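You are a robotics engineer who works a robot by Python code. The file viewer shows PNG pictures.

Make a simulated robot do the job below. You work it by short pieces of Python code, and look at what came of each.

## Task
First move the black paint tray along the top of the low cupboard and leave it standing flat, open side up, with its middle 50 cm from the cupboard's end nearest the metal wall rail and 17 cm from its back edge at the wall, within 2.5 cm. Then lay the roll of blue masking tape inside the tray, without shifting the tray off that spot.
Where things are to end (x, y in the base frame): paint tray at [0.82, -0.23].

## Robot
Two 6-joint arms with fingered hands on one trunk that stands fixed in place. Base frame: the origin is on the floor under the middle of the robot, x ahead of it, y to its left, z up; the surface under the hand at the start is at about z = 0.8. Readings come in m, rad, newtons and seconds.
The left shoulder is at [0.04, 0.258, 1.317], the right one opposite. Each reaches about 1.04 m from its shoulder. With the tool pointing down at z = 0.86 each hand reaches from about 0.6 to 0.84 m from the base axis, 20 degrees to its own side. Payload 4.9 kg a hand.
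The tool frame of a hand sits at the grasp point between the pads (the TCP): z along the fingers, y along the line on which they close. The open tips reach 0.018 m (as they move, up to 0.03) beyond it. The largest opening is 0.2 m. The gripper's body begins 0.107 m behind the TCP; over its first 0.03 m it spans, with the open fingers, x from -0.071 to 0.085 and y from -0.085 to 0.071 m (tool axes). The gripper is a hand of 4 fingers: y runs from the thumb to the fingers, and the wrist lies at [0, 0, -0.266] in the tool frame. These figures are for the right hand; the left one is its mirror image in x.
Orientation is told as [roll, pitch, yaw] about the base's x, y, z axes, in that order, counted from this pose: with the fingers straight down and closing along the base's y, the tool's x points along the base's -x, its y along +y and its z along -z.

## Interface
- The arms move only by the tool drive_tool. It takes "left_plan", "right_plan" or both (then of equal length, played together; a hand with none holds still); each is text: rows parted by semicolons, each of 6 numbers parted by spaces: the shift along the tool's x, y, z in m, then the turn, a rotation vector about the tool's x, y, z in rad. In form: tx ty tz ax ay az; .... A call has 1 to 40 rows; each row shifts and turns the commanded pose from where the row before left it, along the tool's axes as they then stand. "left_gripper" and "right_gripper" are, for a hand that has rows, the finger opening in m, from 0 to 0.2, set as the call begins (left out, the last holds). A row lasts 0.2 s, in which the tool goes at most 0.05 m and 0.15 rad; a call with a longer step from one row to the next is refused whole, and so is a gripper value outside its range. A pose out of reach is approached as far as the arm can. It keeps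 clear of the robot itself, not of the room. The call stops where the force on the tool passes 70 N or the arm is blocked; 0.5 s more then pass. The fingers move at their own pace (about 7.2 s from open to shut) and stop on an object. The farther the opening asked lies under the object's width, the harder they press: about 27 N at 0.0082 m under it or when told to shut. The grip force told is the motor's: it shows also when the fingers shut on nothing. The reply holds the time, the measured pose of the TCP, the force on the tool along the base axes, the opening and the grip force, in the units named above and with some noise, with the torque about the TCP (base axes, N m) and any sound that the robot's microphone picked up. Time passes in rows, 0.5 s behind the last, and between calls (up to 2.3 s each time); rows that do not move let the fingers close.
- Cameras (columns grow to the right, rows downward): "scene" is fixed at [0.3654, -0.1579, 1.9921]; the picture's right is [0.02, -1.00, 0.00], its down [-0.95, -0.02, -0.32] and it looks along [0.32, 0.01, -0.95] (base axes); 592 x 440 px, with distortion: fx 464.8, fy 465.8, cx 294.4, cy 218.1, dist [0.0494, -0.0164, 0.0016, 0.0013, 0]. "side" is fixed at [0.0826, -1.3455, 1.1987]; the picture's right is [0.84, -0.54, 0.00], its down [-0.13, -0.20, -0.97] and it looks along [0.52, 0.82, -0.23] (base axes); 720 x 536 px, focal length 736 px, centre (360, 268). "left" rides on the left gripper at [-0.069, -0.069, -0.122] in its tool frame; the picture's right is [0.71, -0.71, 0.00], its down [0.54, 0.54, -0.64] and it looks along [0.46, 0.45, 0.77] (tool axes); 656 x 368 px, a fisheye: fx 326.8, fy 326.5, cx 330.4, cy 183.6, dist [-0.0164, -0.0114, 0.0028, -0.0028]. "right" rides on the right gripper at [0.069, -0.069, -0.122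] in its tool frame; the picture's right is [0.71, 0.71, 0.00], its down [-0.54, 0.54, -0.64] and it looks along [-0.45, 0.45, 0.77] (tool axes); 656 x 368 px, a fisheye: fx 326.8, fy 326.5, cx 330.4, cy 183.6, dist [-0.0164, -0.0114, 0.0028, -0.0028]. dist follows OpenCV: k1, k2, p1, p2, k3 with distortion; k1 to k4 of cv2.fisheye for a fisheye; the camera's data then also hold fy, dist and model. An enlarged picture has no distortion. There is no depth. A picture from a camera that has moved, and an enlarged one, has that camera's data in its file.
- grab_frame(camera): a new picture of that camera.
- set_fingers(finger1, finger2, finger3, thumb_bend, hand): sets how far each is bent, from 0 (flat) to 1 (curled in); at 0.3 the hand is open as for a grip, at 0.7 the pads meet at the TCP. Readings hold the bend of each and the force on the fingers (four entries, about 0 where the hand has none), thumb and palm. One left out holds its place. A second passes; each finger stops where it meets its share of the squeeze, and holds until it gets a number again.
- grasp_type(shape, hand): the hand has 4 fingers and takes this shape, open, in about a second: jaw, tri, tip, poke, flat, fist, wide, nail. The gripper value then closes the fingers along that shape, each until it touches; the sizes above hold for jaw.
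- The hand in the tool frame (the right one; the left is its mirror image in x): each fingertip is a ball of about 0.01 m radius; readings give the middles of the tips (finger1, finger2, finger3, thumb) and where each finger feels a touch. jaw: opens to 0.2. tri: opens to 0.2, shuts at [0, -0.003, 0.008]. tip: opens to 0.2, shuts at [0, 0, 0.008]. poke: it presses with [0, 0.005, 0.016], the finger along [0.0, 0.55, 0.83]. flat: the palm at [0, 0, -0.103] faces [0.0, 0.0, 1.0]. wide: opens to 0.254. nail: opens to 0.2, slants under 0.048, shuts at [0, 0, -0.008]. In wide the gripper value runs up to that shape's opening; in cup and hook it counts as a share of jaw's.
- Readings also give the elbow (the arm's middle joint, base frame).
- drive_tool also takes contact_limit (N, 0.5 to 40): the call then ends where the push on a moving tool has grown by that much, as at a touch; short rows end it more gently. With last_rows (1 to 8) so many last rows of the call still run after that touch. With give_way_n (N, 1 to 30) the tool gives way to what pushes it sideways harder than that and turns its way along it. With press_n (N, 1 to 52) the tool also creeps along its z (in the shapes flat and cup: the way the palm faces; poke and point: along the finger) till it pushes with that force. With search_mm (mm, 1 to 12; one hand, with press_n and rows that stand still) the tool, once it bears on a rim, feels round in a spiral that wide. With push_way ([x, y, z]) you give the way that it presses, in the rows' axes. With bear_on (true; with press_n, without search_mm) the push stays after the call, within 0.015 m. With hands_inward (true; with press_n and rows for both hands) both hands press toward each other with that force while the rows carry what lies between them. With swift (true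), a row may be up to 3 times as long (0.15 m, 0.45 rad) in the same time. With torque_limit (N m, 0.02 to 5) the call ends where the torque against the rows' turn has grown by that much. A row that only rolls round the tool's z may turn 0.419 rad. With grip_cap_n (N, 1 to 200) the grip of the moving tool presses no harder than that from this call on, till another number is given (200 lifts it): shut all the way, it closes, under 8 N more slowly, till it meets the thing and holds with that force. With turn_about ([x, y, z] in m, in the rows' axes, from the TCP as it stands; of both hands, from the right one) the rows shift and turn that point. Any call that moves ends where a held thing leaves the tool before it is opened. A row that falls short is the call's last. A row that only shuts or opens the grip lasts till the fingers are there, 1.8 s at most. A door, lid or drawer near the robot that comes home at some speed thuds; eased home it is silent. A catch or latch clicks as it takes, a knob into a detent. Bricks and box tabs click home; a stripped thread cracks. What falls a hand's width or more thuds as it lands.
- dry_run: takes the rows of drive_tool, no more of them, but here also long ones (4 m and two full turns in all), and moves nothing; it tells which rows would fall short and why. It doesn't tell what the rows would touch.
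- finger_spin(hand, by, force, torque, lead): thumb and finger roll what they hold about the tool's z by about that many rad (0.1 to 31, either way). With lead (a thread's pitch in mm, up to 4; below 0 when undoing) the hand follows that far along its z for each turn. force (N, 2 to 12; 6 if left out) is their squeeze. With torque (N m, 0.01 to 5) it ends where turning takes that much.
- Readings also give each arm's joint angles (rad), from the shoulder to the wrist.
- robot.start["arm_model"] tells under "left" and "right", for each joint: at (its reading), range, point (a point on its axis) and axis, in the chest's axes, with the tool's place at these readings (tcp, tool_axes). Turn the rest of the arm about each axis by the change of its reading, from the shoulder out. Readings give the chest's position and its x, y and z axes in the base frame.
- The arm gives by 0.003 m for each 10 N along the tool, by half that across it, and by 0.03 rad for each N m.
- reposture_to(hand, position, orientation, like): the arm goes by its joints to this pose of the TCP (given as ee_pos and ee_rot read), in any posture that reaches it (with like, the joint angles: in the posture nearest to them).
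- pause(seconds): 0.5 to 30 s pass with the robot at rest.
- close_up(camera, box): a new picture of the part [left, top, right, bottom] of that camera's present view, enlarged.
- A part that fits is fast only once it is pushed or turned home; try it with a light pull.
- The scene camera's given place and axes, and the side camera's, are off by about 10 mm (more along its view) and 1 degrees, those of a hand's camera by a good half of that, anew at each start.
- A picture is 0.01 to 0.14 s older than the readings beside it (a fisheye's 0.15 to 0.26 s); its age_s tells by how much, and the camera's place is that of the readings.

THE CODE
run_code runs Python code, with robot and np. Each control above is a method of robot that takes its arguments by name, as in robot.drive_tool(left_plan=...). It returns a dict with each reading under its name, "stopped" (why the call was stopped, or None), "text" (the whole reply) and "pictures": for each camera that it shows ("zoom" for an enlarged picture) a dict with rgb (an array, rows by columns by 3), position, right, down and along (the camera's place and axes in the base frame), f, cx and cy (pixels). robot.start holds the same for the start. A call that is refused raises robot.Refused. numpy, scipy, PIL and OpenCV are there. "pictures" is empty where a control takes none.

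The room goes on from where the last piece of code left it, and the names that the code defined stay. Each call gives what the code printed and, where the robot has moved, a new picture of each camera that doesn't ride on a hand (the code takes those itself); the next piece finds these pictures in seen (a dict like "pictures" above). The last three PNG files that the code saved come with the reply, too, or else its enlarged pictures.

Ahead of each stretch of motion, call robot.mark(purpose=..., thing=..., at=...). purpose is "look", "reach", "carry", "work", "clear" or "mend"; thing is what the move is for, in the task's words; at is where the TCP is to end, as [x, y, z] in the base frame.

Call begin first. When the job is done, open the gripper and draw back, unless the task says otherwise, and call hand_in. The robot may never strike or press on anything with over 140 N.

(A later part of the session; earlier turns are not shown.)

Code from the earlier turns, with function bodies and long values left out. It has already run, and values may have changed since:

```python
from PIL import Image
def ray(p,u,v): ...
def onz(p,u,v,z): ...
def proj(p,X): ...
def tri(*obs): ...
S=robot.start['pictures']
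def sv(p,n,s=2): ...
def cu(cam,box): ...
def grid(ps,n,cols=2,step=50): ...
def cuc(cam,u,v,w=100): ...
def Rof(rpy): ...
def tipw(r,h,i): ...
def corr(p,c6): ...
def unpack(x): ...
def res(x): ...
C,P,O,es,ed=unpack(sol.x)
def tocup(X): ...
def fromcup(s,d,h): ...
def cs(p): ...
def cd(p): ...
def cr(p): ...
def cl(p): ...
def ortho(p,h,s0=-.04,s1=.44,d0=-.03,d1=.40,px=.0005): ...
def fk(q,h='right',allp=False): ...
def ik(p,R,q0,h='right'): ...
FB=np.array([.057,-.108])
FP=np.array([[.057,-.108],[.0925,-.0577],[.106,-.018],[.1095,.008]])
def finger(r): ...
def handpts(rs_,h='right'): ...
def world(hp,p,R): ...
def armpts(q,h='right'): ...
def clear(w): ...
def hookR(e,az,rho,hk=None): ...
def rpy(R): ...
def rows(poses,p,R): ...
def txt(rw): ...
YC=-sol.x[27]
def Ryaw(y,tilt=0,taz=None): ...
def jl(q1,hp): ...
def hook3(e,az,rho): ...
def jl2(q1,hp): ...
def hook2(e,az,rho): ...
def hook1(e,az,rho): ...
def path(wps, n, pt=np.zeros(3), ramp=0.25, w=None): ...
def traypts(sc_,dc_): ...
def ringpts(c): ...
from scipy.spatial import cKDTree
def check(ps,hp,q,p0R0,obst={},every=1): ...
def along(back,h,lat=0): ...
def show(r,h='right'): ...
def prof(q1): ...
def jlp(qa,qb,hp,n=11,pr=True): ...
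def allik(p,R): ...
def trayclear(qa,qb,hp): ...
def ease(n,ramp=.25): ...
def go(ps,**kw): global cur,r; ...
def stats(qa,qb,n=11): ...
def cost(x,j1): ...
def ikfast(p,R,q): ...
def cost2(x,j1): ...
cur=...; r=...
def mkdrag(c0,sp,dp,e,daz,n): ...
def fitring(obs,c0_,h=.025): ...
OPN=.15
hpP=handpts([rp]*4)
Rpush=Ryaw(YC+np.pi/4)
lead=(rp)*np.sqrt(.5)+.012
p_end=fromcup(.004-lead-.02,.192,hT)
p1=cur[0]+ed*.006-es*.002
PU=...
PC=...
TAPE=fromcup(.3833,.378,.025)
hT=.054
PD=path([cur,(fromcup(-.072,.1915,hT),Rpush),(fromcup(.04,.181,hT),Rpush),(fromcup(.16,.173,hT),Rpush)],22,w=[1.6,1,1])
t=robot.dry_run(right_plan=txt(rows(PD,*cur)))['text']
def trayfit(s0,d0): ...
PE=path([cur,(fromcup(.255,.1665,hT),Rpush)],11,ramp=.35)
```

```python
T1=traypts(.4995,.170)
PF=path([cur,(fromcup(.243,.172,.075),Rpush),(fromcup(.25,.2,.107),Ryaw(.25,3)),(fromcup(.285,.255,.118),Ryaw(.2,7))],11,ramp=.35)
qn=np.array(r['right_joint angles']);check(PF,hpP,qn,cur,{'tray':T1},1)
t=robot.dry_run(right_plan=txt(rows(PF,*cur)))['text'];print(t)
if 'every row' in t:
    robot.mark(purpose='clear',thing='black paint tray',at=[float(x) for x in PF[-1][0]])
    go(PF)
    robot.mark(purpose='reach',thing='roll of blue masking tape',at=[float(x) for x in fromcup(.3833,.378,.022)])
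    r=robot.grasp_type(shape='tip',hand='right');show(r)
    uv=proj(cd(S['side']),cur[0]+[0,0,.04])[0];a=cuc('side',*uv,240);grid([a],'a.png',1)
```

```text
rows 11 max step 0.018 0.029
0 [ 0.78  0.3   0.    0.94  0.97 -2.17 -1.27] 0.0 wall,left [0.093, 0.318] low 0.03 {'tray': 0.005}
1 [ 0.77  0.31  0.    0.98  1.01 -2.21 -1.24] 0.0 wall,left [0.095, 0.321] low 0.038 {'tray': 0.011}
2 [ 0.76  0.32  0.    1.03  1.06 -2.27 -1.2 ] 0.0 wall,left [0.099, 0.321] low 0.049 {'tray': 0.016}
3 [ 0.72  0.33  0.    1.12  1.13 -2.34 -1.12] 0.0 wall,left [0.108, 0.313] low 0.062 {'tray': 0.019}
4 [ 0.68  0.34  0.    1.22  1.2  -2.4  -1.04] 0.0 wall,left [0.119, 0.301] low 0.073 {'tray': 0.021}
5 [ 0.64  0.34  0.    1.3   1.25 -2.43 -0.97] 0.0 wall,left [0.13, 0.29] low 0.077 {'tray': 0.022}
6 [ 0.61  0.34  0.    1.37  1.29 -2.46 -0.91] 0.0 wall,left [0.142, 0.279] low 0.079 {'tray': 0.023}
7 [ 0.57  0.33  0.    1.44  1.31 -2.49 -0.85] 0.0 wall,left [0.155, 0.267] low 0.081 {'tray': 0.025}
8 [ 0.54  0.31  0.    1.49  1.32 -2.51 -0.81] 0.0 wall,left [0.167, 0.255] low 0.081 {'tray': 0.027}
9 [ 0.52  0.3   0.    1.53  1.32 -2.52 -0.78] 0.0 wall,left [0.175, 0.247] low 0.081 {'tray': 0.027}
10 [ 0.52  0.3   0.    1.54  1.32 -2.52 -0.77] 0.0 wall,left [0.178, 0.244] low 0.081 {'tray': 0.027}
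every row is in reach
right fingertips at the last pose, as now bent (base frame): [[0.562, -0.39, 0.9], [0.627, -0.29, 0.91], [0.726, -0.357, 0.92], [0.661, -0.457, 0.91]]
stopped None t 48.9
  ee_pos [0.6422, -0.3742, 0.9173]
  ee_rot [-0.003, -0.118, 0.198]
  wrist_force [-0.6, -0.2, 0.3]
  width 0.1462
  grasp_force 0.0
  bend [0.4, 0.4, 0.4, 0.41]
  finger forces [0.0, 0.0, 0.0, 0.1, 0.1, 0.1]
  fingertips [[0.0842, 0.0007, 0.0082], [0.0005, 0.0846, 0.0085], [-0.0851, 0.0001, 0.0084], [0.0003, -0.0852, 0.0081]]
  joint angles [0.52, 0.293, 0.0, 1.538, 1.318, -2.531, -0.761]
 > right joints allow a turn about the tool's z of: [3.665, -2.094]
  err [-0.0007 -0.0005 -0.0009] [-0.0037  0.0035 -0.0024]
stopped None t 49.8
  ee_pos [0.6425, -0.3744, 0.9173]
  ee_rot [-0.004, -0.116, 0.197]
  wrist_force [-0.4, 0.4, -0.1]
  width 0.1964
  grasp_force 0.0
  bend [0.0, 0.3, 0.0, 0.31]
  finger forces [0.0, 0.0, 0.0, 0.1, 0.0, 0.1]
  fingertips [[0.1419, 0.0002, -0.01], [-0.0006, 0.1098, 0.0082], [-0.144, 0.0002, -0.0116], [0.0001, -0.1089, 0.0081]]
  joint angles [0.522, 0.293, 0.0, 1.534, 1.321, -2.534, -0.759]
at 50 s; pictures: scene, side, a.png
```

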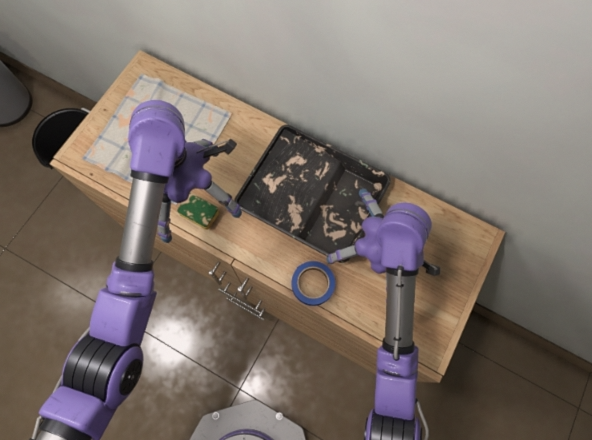

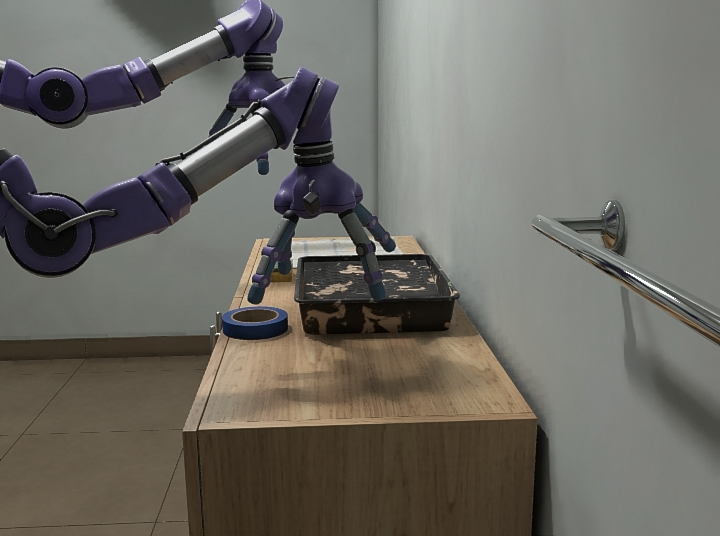

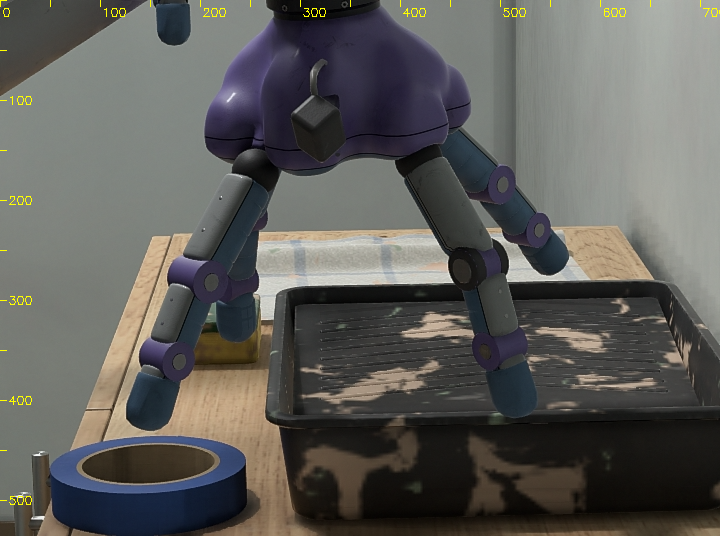

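```python
from scipy.optimize import brentq
LL=np.linalg.norm(np.diff(FP,axis=0),axis=1)
def finger(r):
    if r>.14:
        d=np.array([.146,-.013])-FB;d/=np.linalg.norm(d);return FB+np.outer(np.r_[0,np.cumsum(LL)],d)
    tv=np.array([r,.008])-FB
    def pts(a,b): an=b-np.array([0,a,1.67*a]);return np.vstack([[0,0],np.cumsum(np.c_[LL*np.sin(an),LL*np.cos(an)],0)])
    a=brentq(lambda a:np.linalg.norm(pts(a,0)[-1])-np.linalg.norm(tv),0,1.5);e=pts(a,0)[-1]
    return FB+pts(a,np.arctan2(*tv)-np.arctan2(*e))
PINCH=np.array([0,0,.008]);Rpick=Ryaw(YC+.62,8)
g0=cur[0]+cur[1]@PINCH
gp=fromcup(.3833,.378,.014)
PG=path([(g0,cur[1]),(fromcup(.37,.368,.093),Rpick),(fromcup(.3833,.378,.05),Rpick),(gp,Rpick)],19,PINCH,w=[1,1.6,2],ramp=.25)
qn=np.array(r['right_joint angles'])
check(PG[:11],handpts([.146,.1,.146,.1]),qn,cur,{'tray':T1,'ring':ringpts(TAPE)},1)
check(PG,handpts([.146,.08,.146,.08]),qn,cur,{'tray':T1,'ring':ringpts(TAPE)},1)
t=robot.dry_run(right_plan=txt(rows(PG,*cur)))['text'];print(t)
```

```text
rows 11 max step 0.022 0.015
0 [ 0.51  0.29  0.    1.55  1.32 -2.53 -0.75] 0.0 wall,left [0.139, 0.228] low 0.099 {'tray': 0.037, 'ring': 0.074}
1 [ 0.5   0.27  0.    1.58  1.33 -2.56 -0.71] 0.0 wall,left [0.149, 0.219] low 0.099 {'tray': 0.041, 'ring': 0.074}
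2 [ 0.47  0.23  0.    1.63  1.33 -2.6  -0.66] 0.0 wall,left [0.163, 0.206] low 0.099 {'tray': 0.049, 'ring': 0.074}
3 [ 0.44  0.19  0.    1.68  1.32 -2.64 -0.6 ] 0.0 wall,left [0.18, 0.193] low 0.097 {'tray': 0.061, 'ring': 0.074}
4 [ 0.42  0.14  0.    1.72  1.3  -2.68 -0.55] 0.0 wall,left [0.197, 0.182] low 0.096 {'tray': 0.074, 'ring': 0.071}
5 [ 0.39  0.09  0.    1.76  1.27 -2.7  -0.52] 0.0 wall,left [0.211, 0.174] low 0.093 {'tray': 0.068, 'ring': 0.068}
6 [ 0.37  0.05  0.    1.78  1.23 -2.71 -0.52] 0.0 wall,left [0.224, 0.168] low 0.091 {'tray': 0.059, 'ring': 0.065}
7 [ 0.36  0.01  0.    1.8   1.18 -2.7  -0.52] 0.0 wall,left [0.233, 0.165] low 0.087 {'tray': 0.051, 'ring': 0.064}
8 [ 0.34 -0.02  0.    1.8   1.13 -2.69 -0.54] 0.0 wall,left [0.24, 0.163] low 0.084 {'tray': 0.043, 'ring': 0.063}
9 [ 0.34 -0.04  0.    1.8   1.09 -2.66 -0.57] 0.0 wall,left [0.244, 0.162] low 0.079 {'tray': 0.037, 'ring': 0.061}
10 [ 0.32 -0.06  0.    1.79  1.02 -2.6  -0.62] 0.0 wall,left [0.248, 0.16] low 0.069 {'tray': 0.028, 'ring': 0.055}
rows 19 max step 0.022 0.015
0 [ 0.51  0.29  0.    1.55  1.32 -2.53 -0.75] 0.0 wall,left [0.139, 0.23] low 0.099 {'tray': 0.035, 'ring': 0.076}
1 [ 0.5   0.27  0.    1.58  1.33 -2.56 -0.71] 0.0 wall,left [0.149, 0.221] low 0.099 {'tray': 0.036, 'ring': 0.074}
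2 [ 0.47  0.23  0.    1.63  1.33 -2.6  -0.66] 0.0 wall,left [0.163, 0.208] low 0.099 {'tray': 0.042, 'ring': 0.073}
3 [ 0.44  0.19  0.    1.68  1.32 -2.64 -0.6 ] 0.0 wall,left [0.18, 0.195] low 0.097 {'tray': 0.051, 'ring': 0.073}
4 [ 0.42  0.14  0.    1.72  1.3  -2.68 -0.55] 0.0 wall,left [0.197, 0.184] low 0.096 {'tray': 0.063, 'ring': 0.074}
5 [ 0.39  0.09  0.    1.76  1.27 -2.7  -0.52] 0.0 wall,left [0.211, 0.176] low 0.093 {'tray': 0.055, 'ring': 0.069}
6 [ 0.37  0.05  0.    1.78  1.23 -2.71 -0.52] 0.0 wall,left [0.224, 0.17] low 0.091 {'tray': 0.046, 'ring': 0.065}
7 [ 0.36  0.01  0.    1.8   1.18 -2.7  -0.52] 0.0 wall,left [0.233, 0.166] low 0.087 {'tray': 0.038, 'ring': 0.062}
8 [ 0.34 -0.02  0.    1.8   1.13 -2.69 -0.54] 0.0 wall,left [0.24, 0.164] low 0.084 {'tray': 0.033, 'ring': 0.059}
9 [ 0.34 -0.04  0.    1.8   1.09 -2.66 -0.57] 0.0 wall,left [0.244, 0.162] low 0.079 {'tray': 0.027, 'ring': 0.054}
10 [ 0.32 -0.06  0.    1.79  1.02 -2.6  -0.62] 0.0 wall,left [0.248, 0.16] low 0.069 {'tray': 0.02, 'ring': 0.046}
11 [ 0.3  -0.07  0.    1.78  0.95 -2.53 -0.68] 0.0 wall,left [0.25, 0.161] low 0.056 {'tray': 0.015, 'ring': 0.036}
12 [ 0.29 -0.08  0.    1.76  0.9  -2.47 -0.73] 0.0 wall,left [0.252, 0.159] low 0.043 {'tray': 0.014, 'ring': 0.027}
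13 [ 0.28 -0.08  0.    1.75  0.86 -2.43 -0.76] 0.0 wall,left [0.252, 0.157] low 0.033 {'tray': 0.015, 'ring': 0.02}
14 [ 0.27 -0.08  0.    1.74  0.84 -2.38 -0.79] 0.0 wall,left [0.252, 0.156] low 0.024 {'tray': 0.017, 'ring': 0.015}
15 [ 0.26 -0.08  0.    1.73  0.81 -2.35 -0.82] 0.0 wall,left [0.252, 0.155] low 0.015 {'tray': 0.018, 'ring': 0.013}
16 [ 0.26 -0.07  0.    1.72  0.79 -2.32 -0.83] 0.0 wall,left [0.252, 0.155] low 0.009 {'tray': 0.015, 'ring': 0.014}
17 [ 0.25 -0.07  0.    1.71  0.78 -2.3  -0.85] 0.0 wall,left [0.252, 0.155] low 0.005 {'tray': 0.011, 'ring': 0.013}
18 [ 0.25 -0.07  0.    1.71  0.78 -2.3  -0.85] 0.0 wall,left [0.252, 0.154] low 0.003 {'tray': 0.01, 'ring': 0.013}
every row is in reach
right fingertips at the last pose, as now bent (base frame): [[0.441, -0.244, 0.812], [0.57, -0.118, 0.814], [0.722, -0.212, 0.854], [0.595, -0.336, 0.814]]
at 50 s; pictures: scene, side
```

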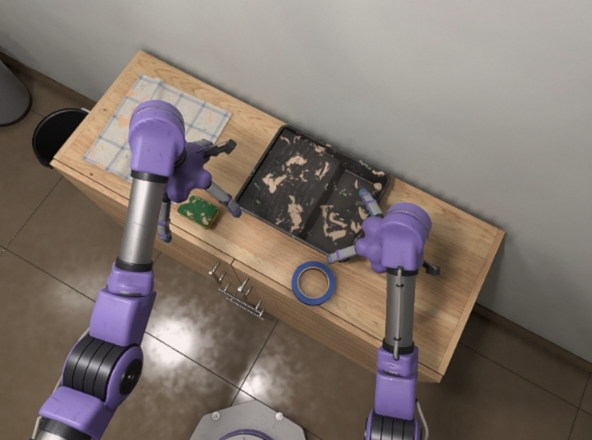

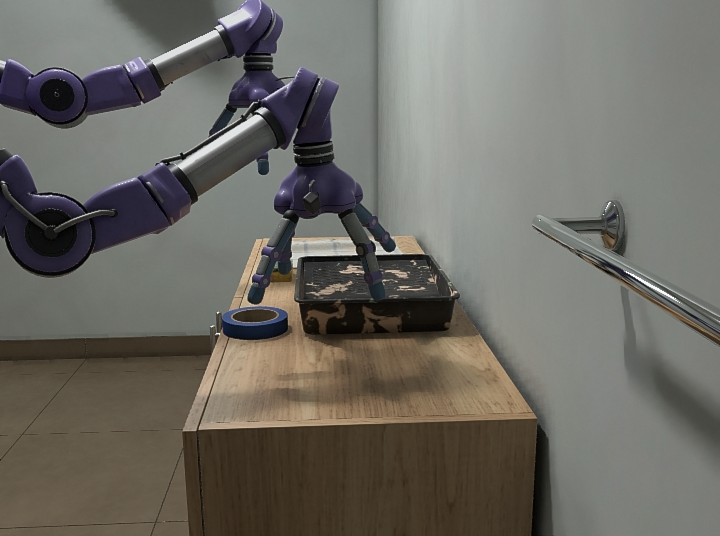

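```python
gp=fromcup(.3833,.378,.015)
PG=path([(g0,cur[1]),(fromcup(.37,.368,.093),Rpick),(fromcup(.3833,.378,.05),Rpick),(gp,Rpick)],19,PINCH,w=[1,1.6,2],ramp=.25)
robot.mark(purpose='reach',thing='roll of blue masking tape',at=[float(x) for x in PG[-1][0]])
go(PG,right_gripper=.138)
def look(X,w=170):
    uv=proj(cd(S['side']),X+[0,0,.02])[0];a=cuc('side',*uv,w);uv=proj(cs(S['scene']),X)[0];b=cuc('scene',*uv,130);c=robot.grab_frame(camera='right')['pictures']['right']
    grid([a,b,c],'a.png');return a,b,c
a,b,c=look(TAPE)
print([tocup(tipw(r,'right',i)) for i in range(4)])
```

```text
stopped None t 54.0
  ee_pos [0.5813, -0.2287, 0.8246]
  ee_rot [-0.003, -0.136, 0.117]
  wrist_force [-0.4, 0.6, 0.6]
  width 0.1381
  grasp_force 0.1
  bend [0.0, 0.43, 0.0, 0.42]
  finger forces [0.0, 0.1, 0.0, 0.0, 0.0, 0.0]
  fingertips [[0.1465, -0.0006, -0.0135], [-0.0002, 0.0788, 0.008], [-0.1462, -0.0005, -0.0134], [0.0003, -0.079, 0.0082]]
  joint angles [0.255, -0.077, 0.0, 1.707, 0.778, -2.306, -0.852]
 > right joints allow a turn about the tool's z of: [3.84, -2.094]
  err [-0.0008 -0.0006  0.0015] [-0.0034  0.0033  0.0044]
[array([0.2953, 0.4982, 0.018 ]), array([0.4464, 0.4243, 0.0163]), array([0.4651, 0.263 , 0.0575]), array([0.3181, 0.3325, 0.0165])]
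at 54 s; pictures: scene, side, a.png
```

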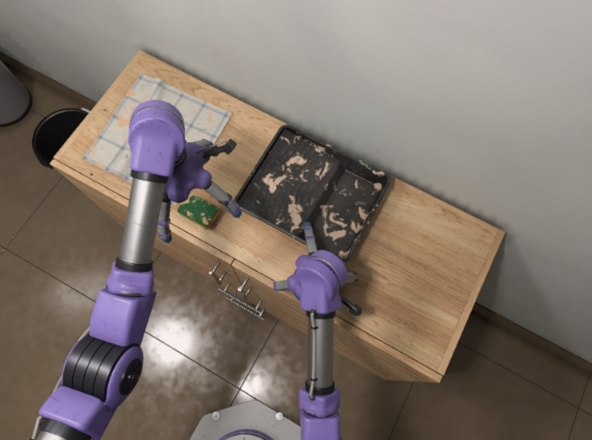

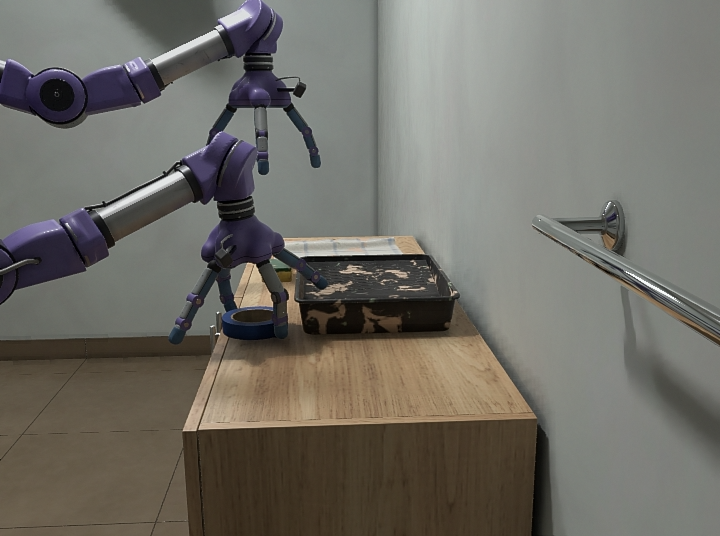

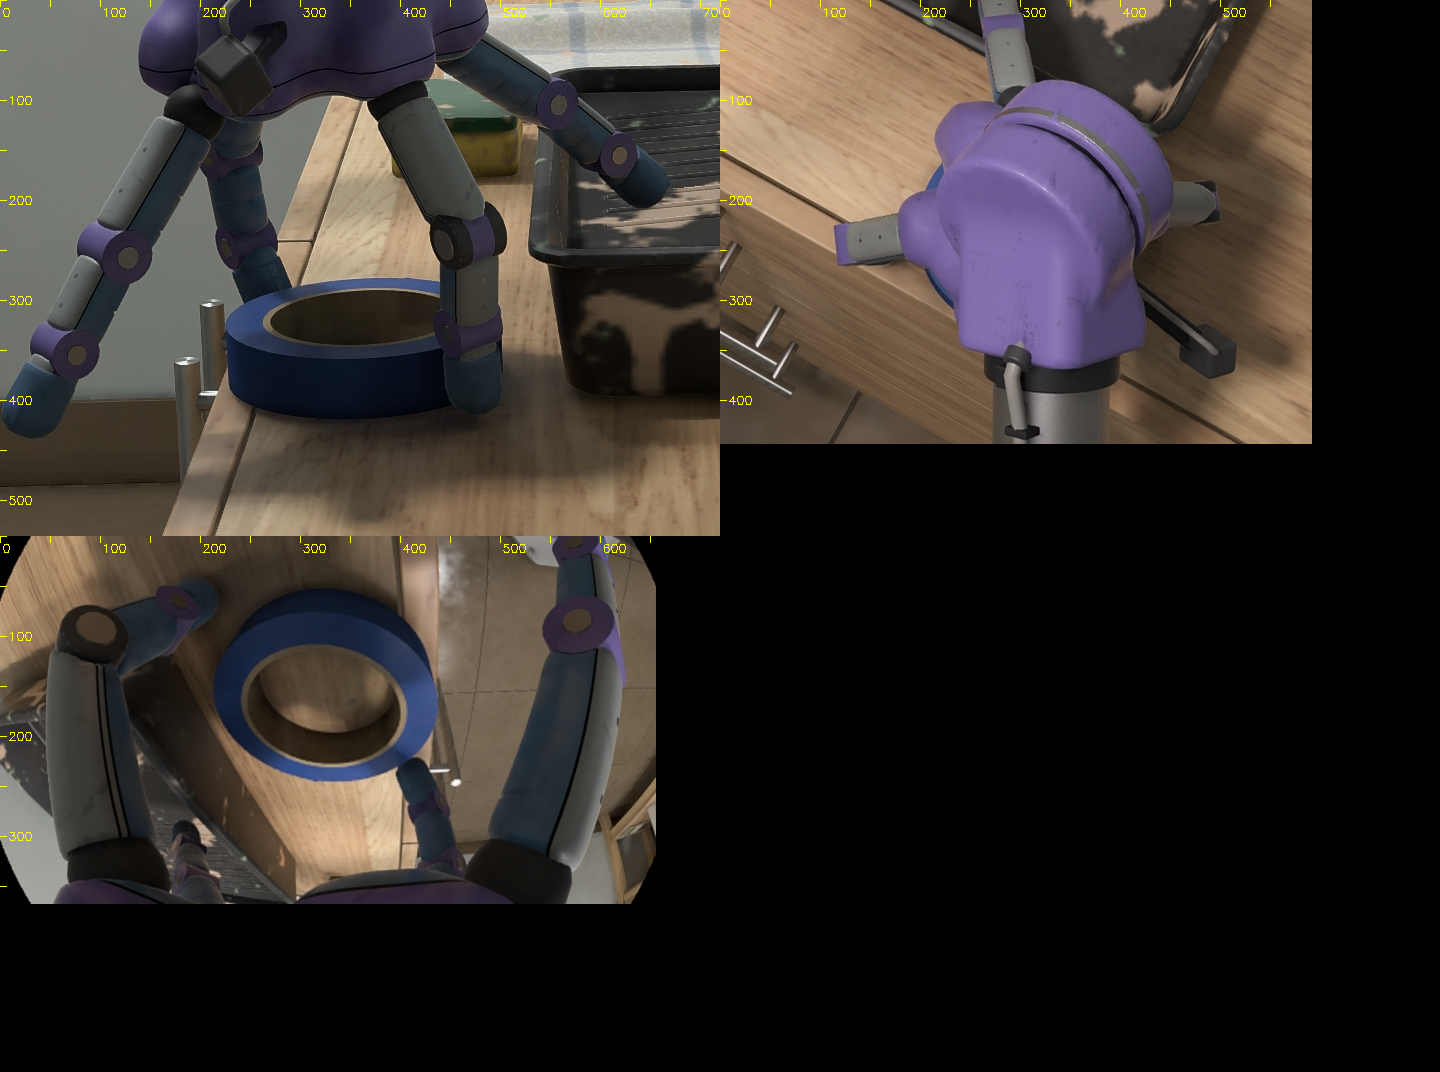

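```python
pp=cur[0]+[0.0005,0.0004,-.002]
go([(pp,cur[1])]*7,right_gripper=.095,grip_cap_n=12)
a,b,c=look(TAPE)
print([tocup(tipw(r,'right',i)) for i in range(4)])
gp=cur[0]+cur[1]@PINCH
Rplace=Ryaw(YC+1.25,8)
hpG=handpts([.146,.066,.146,.066])
PH=path([(gp,Rpick),(fromcup(.3825,.379,.075),Rpick),(fromcup(.386,.35,.104),Ryaw(YC+.68,9)),(fromcup(.400,.22,.104),Ryaw(YC+1.16,8)),(fromcup(.404,.183,.08),Rplace),(fromcup(.404,.182,.045),Rplace)],26,PINCH,w=[1.3,1.3,1,1.3,1.8],ramp=.22)
qn=np.array(r['right_joint angles']);check(PH,hpG,qn,cur,{'tray':T1},2)
rl_=(np.vstack([ringpts(TAPE),ringpts(TAPE)*[1,1,0]+[0,0,.8002]])-cur[0])@cur[1];tT1=cKDTree(T1)
print('ring-tray',[round(float(tT1.query(p+rl_@R.T)[0].min()),3) for p,R in PH])
print(robot.dry_run(right_plan=txt(rows(PH,*cur)))['text'])
```

```text
stopped None t 55.9
  ee_pos [0.584, -0.2275, 0.8215]
  ee_rot [-0.003, -0.136, 0.116]
  wrist_force [0.4, 0.3, 0.3]
  width 0.1036
  grasp_force 11.9
  bend [0.23, 0.49, 0.21, 0.49]
  finger forces [0.0, 10.6, 0.9, 0.0, 10.6, 0.1]
  fingertips [[0.1204, -0.0002, 0.0047], [0.0002, 0.0612, 0.0082], [-0.1234, 0.0002, 0.0021], [0.0001, -0.062, 0.0082]]
  joint angles [0.255, -0.077, 0.0, 1.702, 0.771, -2.293, -0.857]
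 > right_touch: [-, [0.001, 0.0542, 0.0088], [-0.1023, 0.0049, -0.0307], [-0.0006, -0.0558, 0.0081]]
 > right joints allow a turn about the tool's z of: [3.84, -2.094]
  err [0.0014 0.0002 0.0004] [-0.0034  0.0033  0.0034]
[array([0.3147, 0.4737, 0.0004]), array([0.4343, 0.4125, 0.013 ]), array([0.4559, 0.2782, 0.036 ]), array([0.3344, 0.3405, 0.0134])]
rows 26 max step 0.02 0.081
0 [ 0.25 -0.07  0.    1.71  0.78 -2.3  -0.85] 0.0 wall,left [0.252, 0.154] low 0.004 {'tray': 0.011}
2 [ 0.27 -0.08  0.    1.73  0.82 -2.37 -0.8 ] 0.0 wall,left [0.253, 0.156] low 0.02 {'tray': 0.016}
4 [ 0.29 -0.08  0.    1.77  0.9  -2.48 -0.72] 0.0 wall,left [0.253, 0.16] low 0.045 {'tray': 0.018}
6 [ 0.32 -0.08  0.    1.8   0.99 -2.6  -0.63] 0.0 wall,left [0.252, 0.157] low 0.068 {'tray': 0.024}
8 [ 0.38 -0.05  0.    1.77  1.08 -2.65 -0.61] 0.0 wall,left [0.236, 0.15] low 0.089 {'tray': 0.028}
10 [ 0.44 -0.01  0.    1.68  1.09 -2.6  -0.72] 0.0 wall,left [0.216, 0.146] low 0.092 {'tray': 0.029}
12 [ 0.53  0.04  0.    1.54  1.09 -2.51 -0.93] 0.0 wall,left [0.193, 0.149] low 0.093 {'tray': 0.031}
14 [ 0.64  0.08  0.    1.36  1.06 -2.4  -1.18] 0.0 wall,left [0.17, 0.159] low 0.093 {'tray': 0.029}
16 [ 0.74  0.1   0.    1.19  1.01 -2.3  -1.39] 0.0 wall,left [0.131, 0.172] low 0.093 {'tray': 0.034}
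18 [ 0.83  0.11  0.    1.01  0.93 -2.17 -1.58] 0.0 wall,left [0.1, 0.19] low 0.082 {'tray': 0.042}
20 [ 0.85  0.11  0.    0.92  0.88 -2.07 -1.67] 0.0 wall,left [0.089, 0.198] low 0.064 {'tray': 0.037}
22 [ 0.85  0.11  0.    0.89  0.84 -2.01 -1.71] 0.0 wall,left [0.088, 0.202] low 0.047 {'tray': 0.03}
24 [ 0.84  0.11  0.    0.86  0.82 -1.97 -1.73] 0.0 wall,left [0.088, 0.204] low 0.036 {'tray': 0.027}
25 [ 0.84  0.11  0.    0.86  0.82 -1.97 -1.73] 0.0 wall,left [0.088, 0.205] low 0.034 {'tray': 0.027}
ring-tray [0.025, 0.025, 0.02, 0.014, 0.014, 0.014, 0.015, 0.017, 0.025, 0.027, 0.027, 0.027, 0.027, 0.027, 0.027, 0.027, 0.028, 0.025, 0.019, 0.012, 0.011, 0.011, 0.008, 0.009, 0.008, 0.008]
every row is in reach
right fingertips at the last pose, as now bent (base frame): [[0.677, -0.386, 0.831], [0.723, -0.26, 0.845], [0.854, -0.223, 0.867], [0.806, -0.351, 0.844]]
at 56 s; pictures: scene, side, a.png
```

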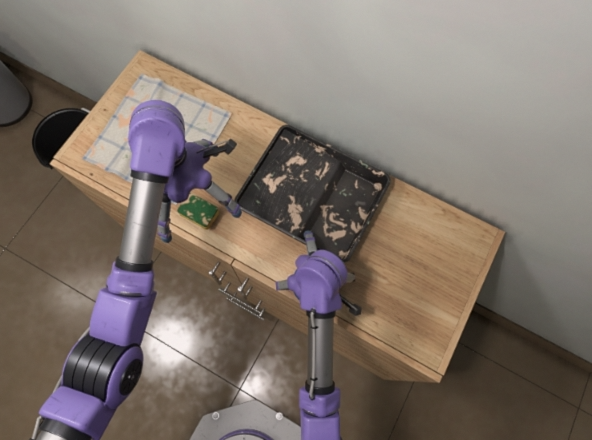

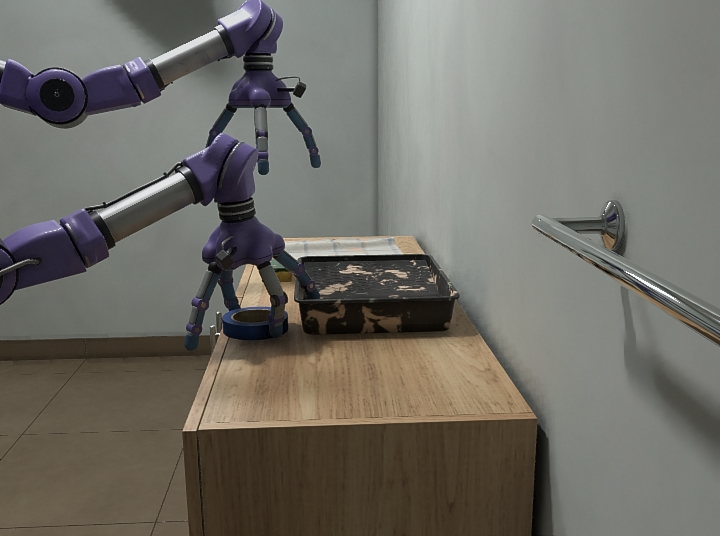

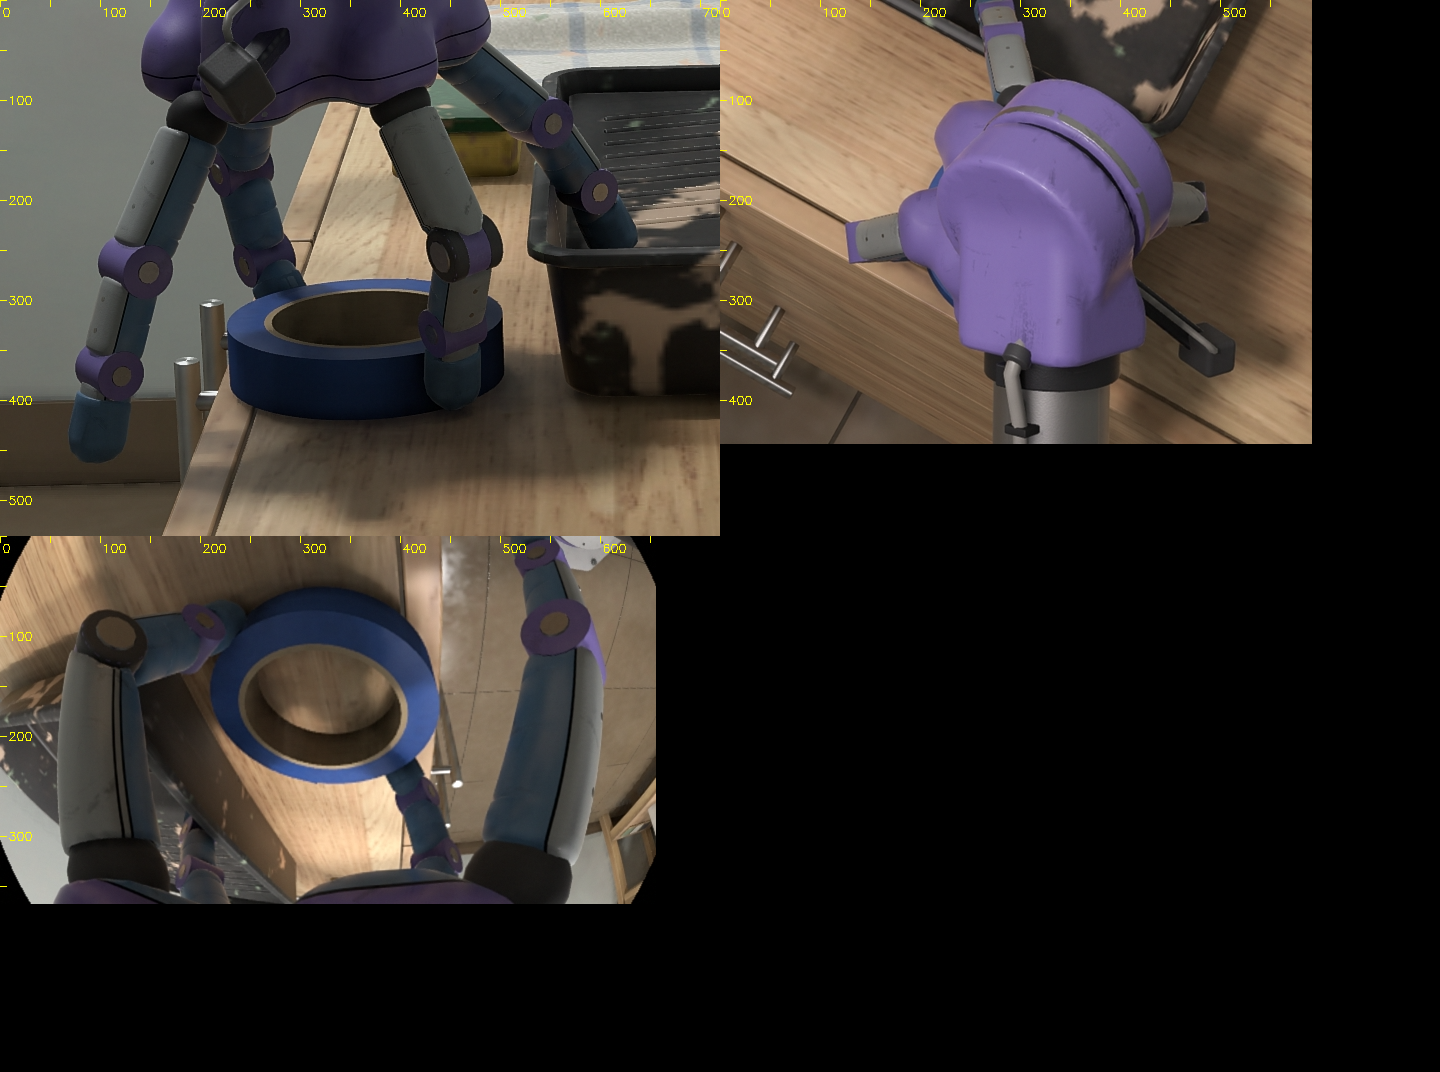

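```python
robot.mark(purpose='mend',thing='roll of blue masking tape',at=[float(x) for x in cur[0]])
r=robot.set_fingers(finger1=0,finger3=0,hand='right');show(r)
a,b,c=look(TAPE)
print([tocup(tipw(r,'right',i)) for i in range(4)])
b=trayfit(.5,.17)
```

```text
stopped None t 56.8
  ee_pos [0.5838, -0.2276, 0.8213]
  ee_rot [-0.003, -0.136, 0.116]
  wrist_force [0.9, 0.1, 0.4]
  width 0.1247
  grasp_force 10.7
  bend [0.2, 0.49, 0.12, 0.49]
  finger forces [0.0, 10.6, 0.1, 0.0, 10.7, 0.0]
  fingertips [[0.1256, -0.0002, 0.0015], [0.0002, 0.0612, 0.0082], [-0.1366, -0.0007, -0.0068], [0.0001, -0.062, 0.0082]]
  joint angles [0.255, -0.077, 0.0, 1.7, 0.771, -2.293, -0.857]
 > right_touch: [-, [0.0008, 0.0547, 0.0073], -, [-0.0011, -0.0553, 0.0076]]
[array([0.3112, 0.4784, 0.0026]), array([0.4342, 0.4126, 0.0128]), array([0.4619, 0.2682, 0.0464]), array([0.3342, 0.3406, 0.0132])]
at 57 s; pictures: scene, side, a.png, b.png
```

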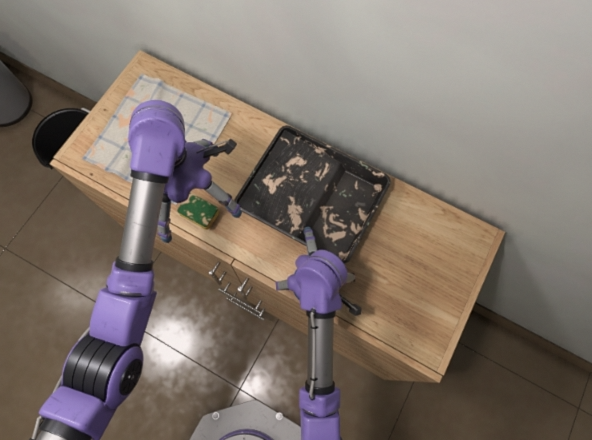

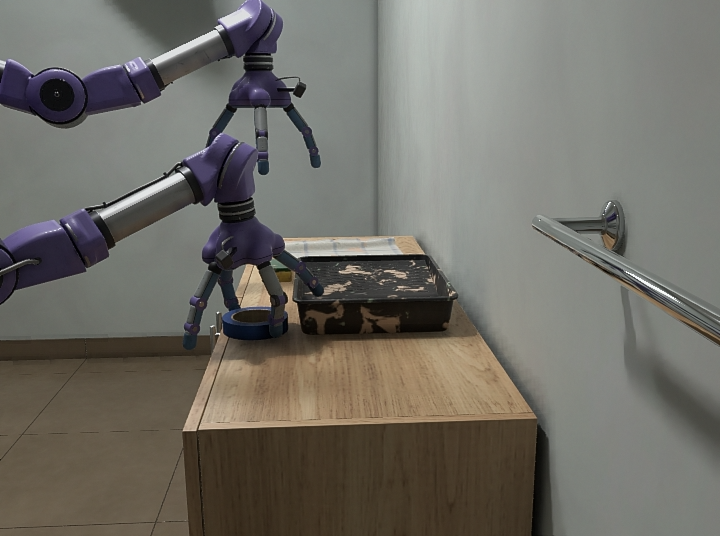

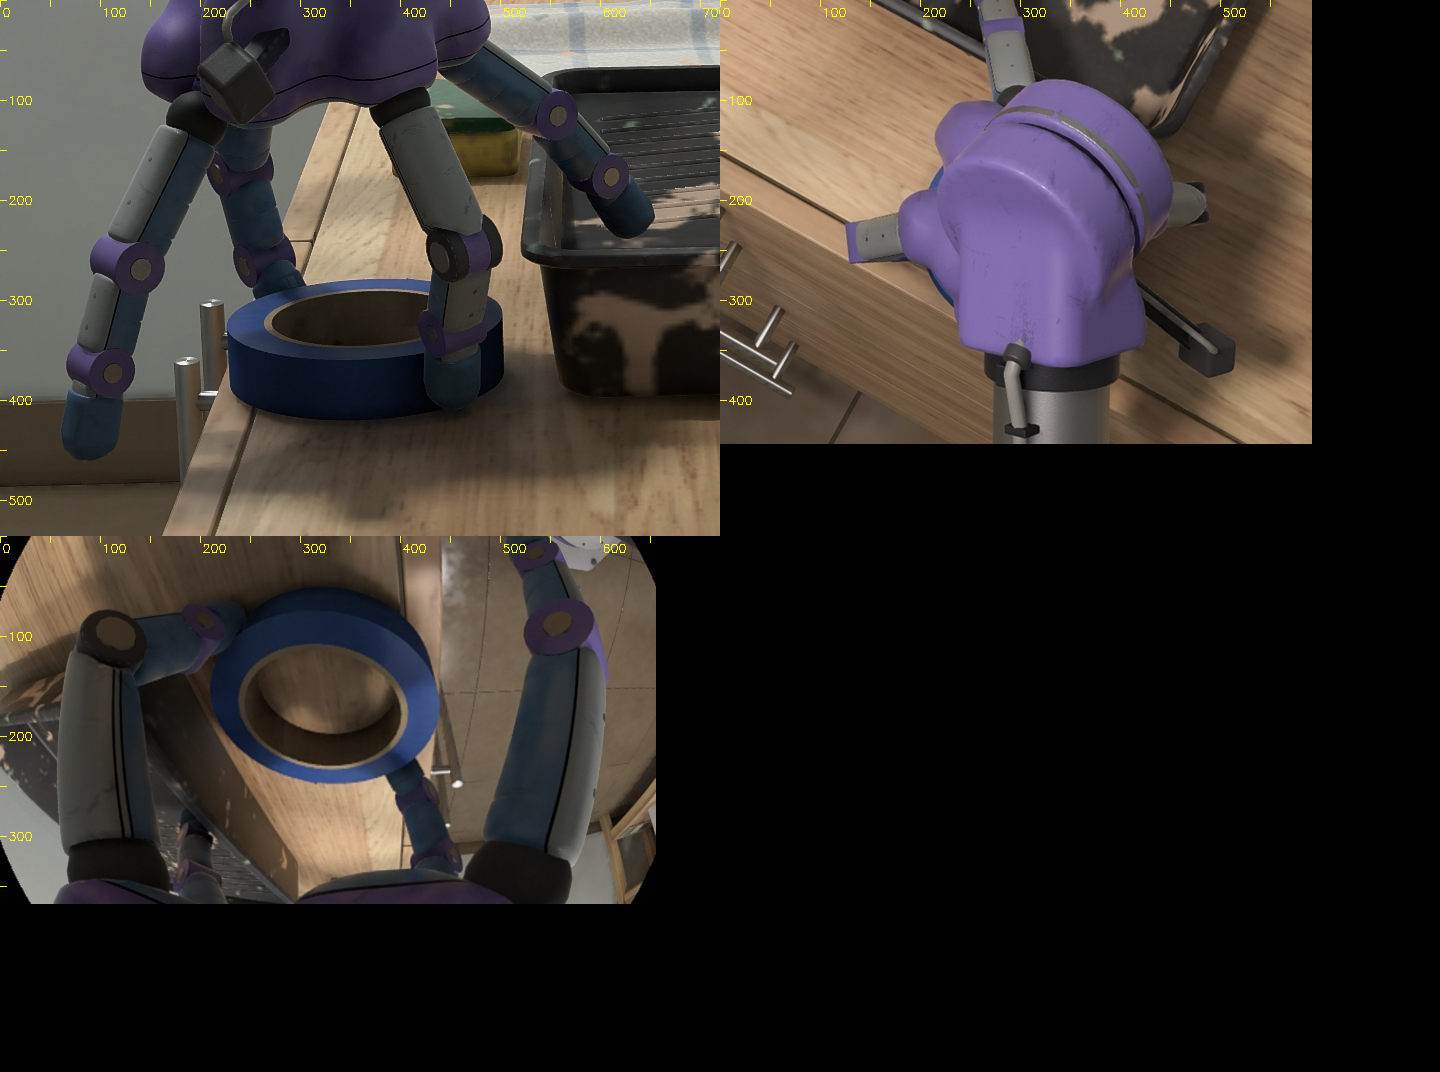

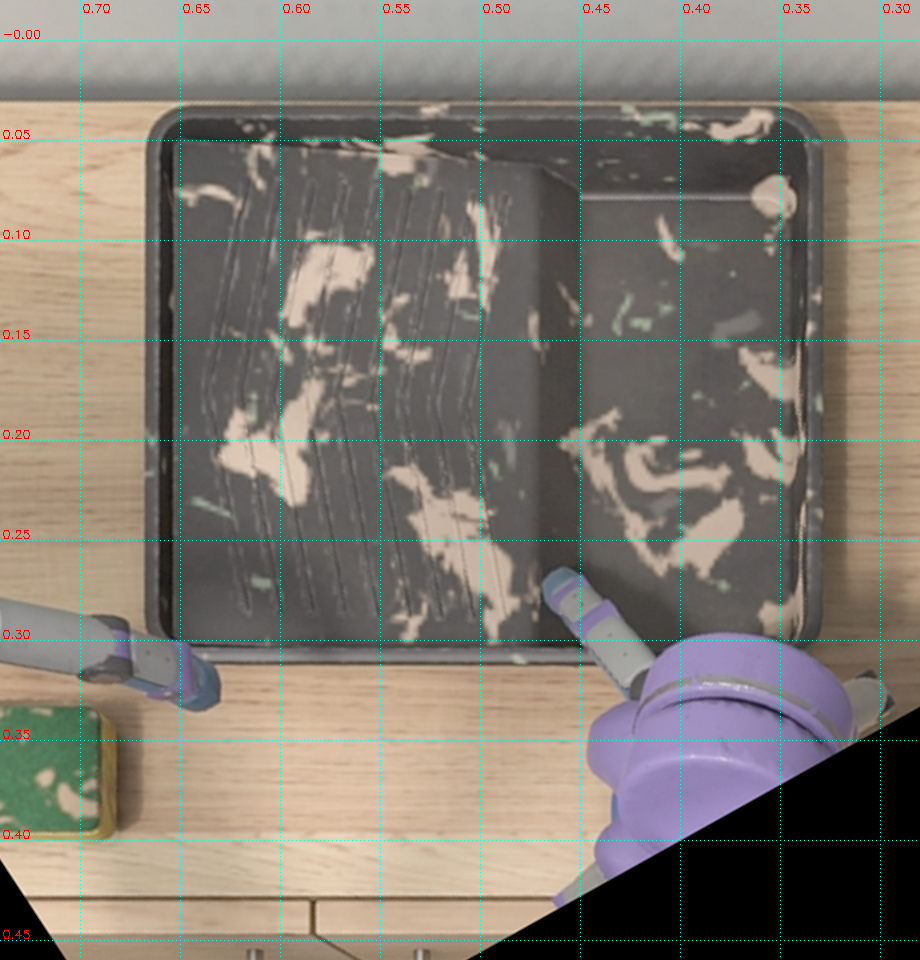

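```python
T1=traypts(.4985,.1723)
PH=path([(gp,Rpick),(fromcup(.3825,.380,.075),Rpick),(fromcup(.386,.352,.105),Ryaw(YC+.68,9)),(fromcup(.400,.22,.105),Ryaw(YC+1.16,8)),(fromcup(.4035,.185,.08),Rplace),(fromcup(.4035,.184,.042),Rplace)],28,PINCH,w=[1.4,1.3,1,1.3,1.8],ramp=.22)
t=robot.dry_run(right_plan=txt(rows(PH,*cur)))['text'];print(t)
if 'every row' in t:
    robot.mark(purpose='carry',thing='roll of blue masking tape',at=[float(x) for x in fromcup(.403,.184,.018)-Rplace@PINCH])
    go(PH)
    a,b,c=look(fromcup(.403,.184,.04),220)
    print([tocup(tipw(r,'right',i)) for i in range(4)])
    c2=cu('right',[170,10,490,300]);grid([c2],'b.png',1)
```

```text
every row is in reach
right fingertips at the last pose, as now bent (base frame): [[0.67, -0.389, 0.831], [0.721, -0.26, 0.841], [0.86, -0.215, 0.874], [0.804, -0.35, 0.841]]
stopped None t 62.7
  ee_pos [0.7612, -0.3059, 0.8487]
  ee_rot [0.001, -0.136, 0.743]
  wrist_force [0.4, 0.2, -0.7]
  width 0.1268
  grasp_force 10.5
  bend [0.18, 0.49, 0.11, 0.49]
  finger forces [0.1, 10.6, 0.0, 0.0, 10.6, 0.1]
  fingertips [[0.1278, 0.0003, -0.0012], [0.0002, 0.0612, 0.0082], [-0.1374, -0.0008, -0.0086], [0.0001, -0.062, 0.0082]]
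  joint angles [0.838, 0.108, 0.0, 0.86, 0.815, -1.963, -1.733]
 > right_touch: [-, [0.0001, 0.054, 0.0081], -, [-0.0004, -0.0555, 0.0082]]
 > right joints allow a turn about the tool's z of: [4.712, -1.222]
  err [-0.0005 -0.0005 -0.0014] [-0.0017  0.0033  0.0009]
[array([0.2815, 0.2247, 0.0324]), array([0.4219, 0.2424, 0.0405]), array([0.5297, 0.1413, 0.0757]), array([0.3833, 0.1254, 0.0403])]
at 63 s; pictures: scene, side, a.png, b.png
```

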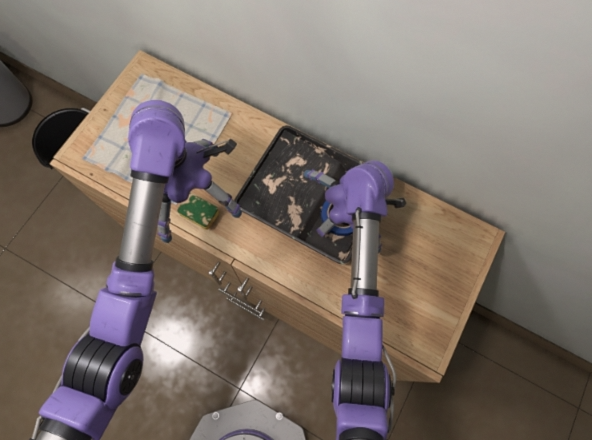

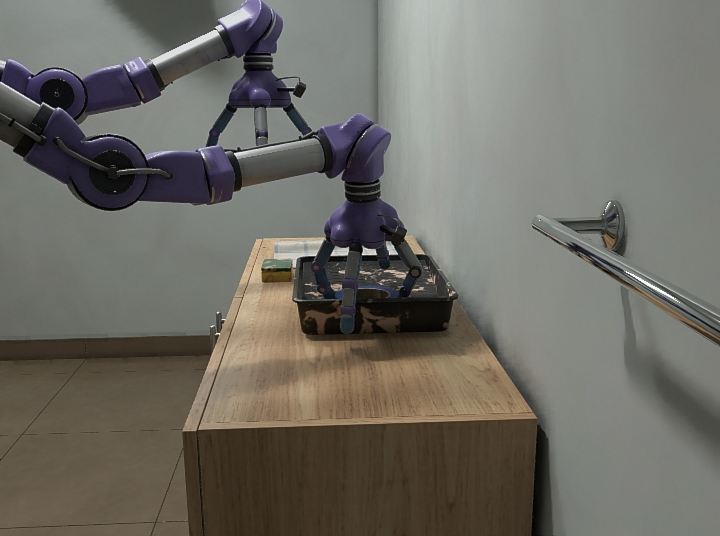

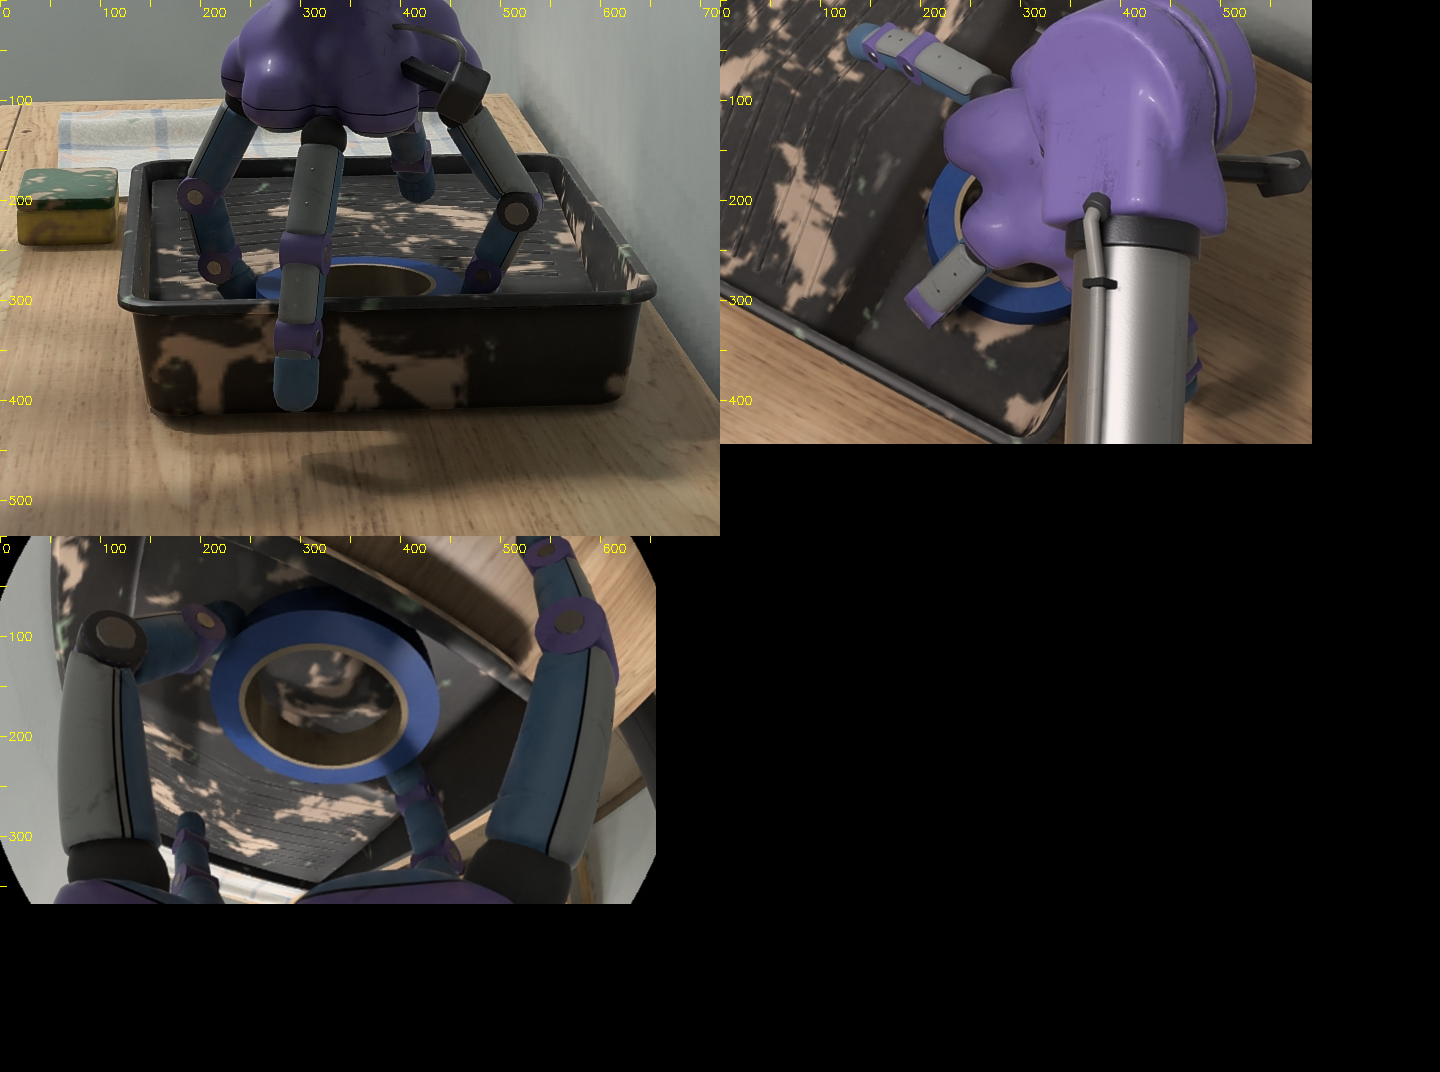

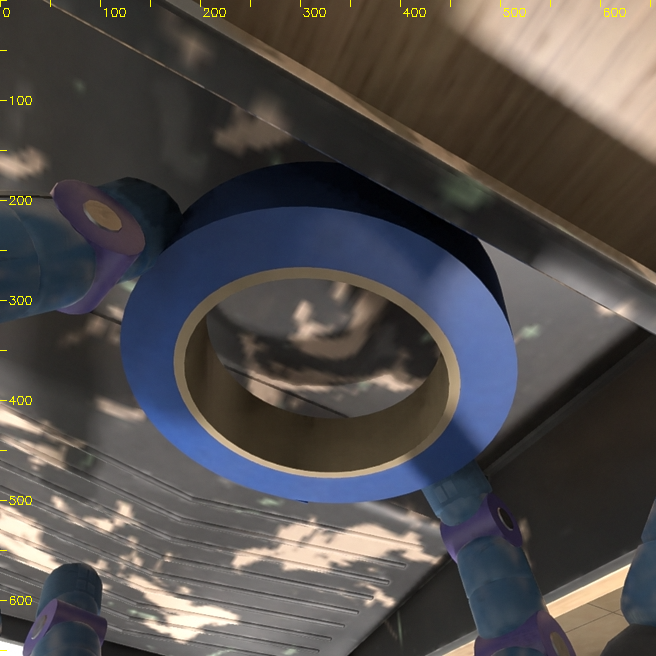

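```python
Rp2=Ryaw(YC+1.25,7)
PI=path([(cur[0]+cur[1]@PINCH,cur[1]),(fromcup(.4033,.184,.0172),Rp2)],9,PINCH,ramp=.4)
go(PI,contact_limit=3)
a,b,c=look(fromcup(.403,.184,.03),220)
print([tocup(tipw(r,'right',i)) for i in range(4)],r['right_shape'])
c2=cu('right',[170,10,490,300]);grid([c2],'b.png',1)
```

```text
stopped None t 64.9
  ee_pos [0.7627, -0.3053, 0.8259]
  ee_rot [-0.001, -0.123, 0.74]
  wrist_force [0.0, -0.6, -0.5]
  width 0.1268
  grasp_force 10.8
  bend [0.18, 0.49, 0.11, 0.49]
  finger forces [0.0, 10.6, 0.1, 0.0, 10.6, 0.1]
  fingertips [[0.1278, 0.0003, -0.0012], [0.0002, 0.0612, 0.0082], [-0.1374, -0.0008, -0.0086], [0.0001, -0.062, 0.0082]]
  joint angles [0.846, 0.101, 0.0, 0.787, 0.759, -1.885, -1.78]
 > right_touch: [-, [0.0017, 0.0536, 0.0086], -, [-0.0011, -0.0556, 0.0082]]
 > right joints allow a turn about the tool's z of: [4.712, -1.222]
  err [0.001  0.0002 0.0006] [-0.0002 -0.0013 -0.0023]
[array([0.2827, 0.2241, 0.0113]), array([0.4232, 0.2413, 0.0175]), array([0.5311, 0.1399, 0.0511]), array([0.3842, 0.1245, 0.0177])] fingers
at 65 s; pictures: scene, side, a.png, b.png
```

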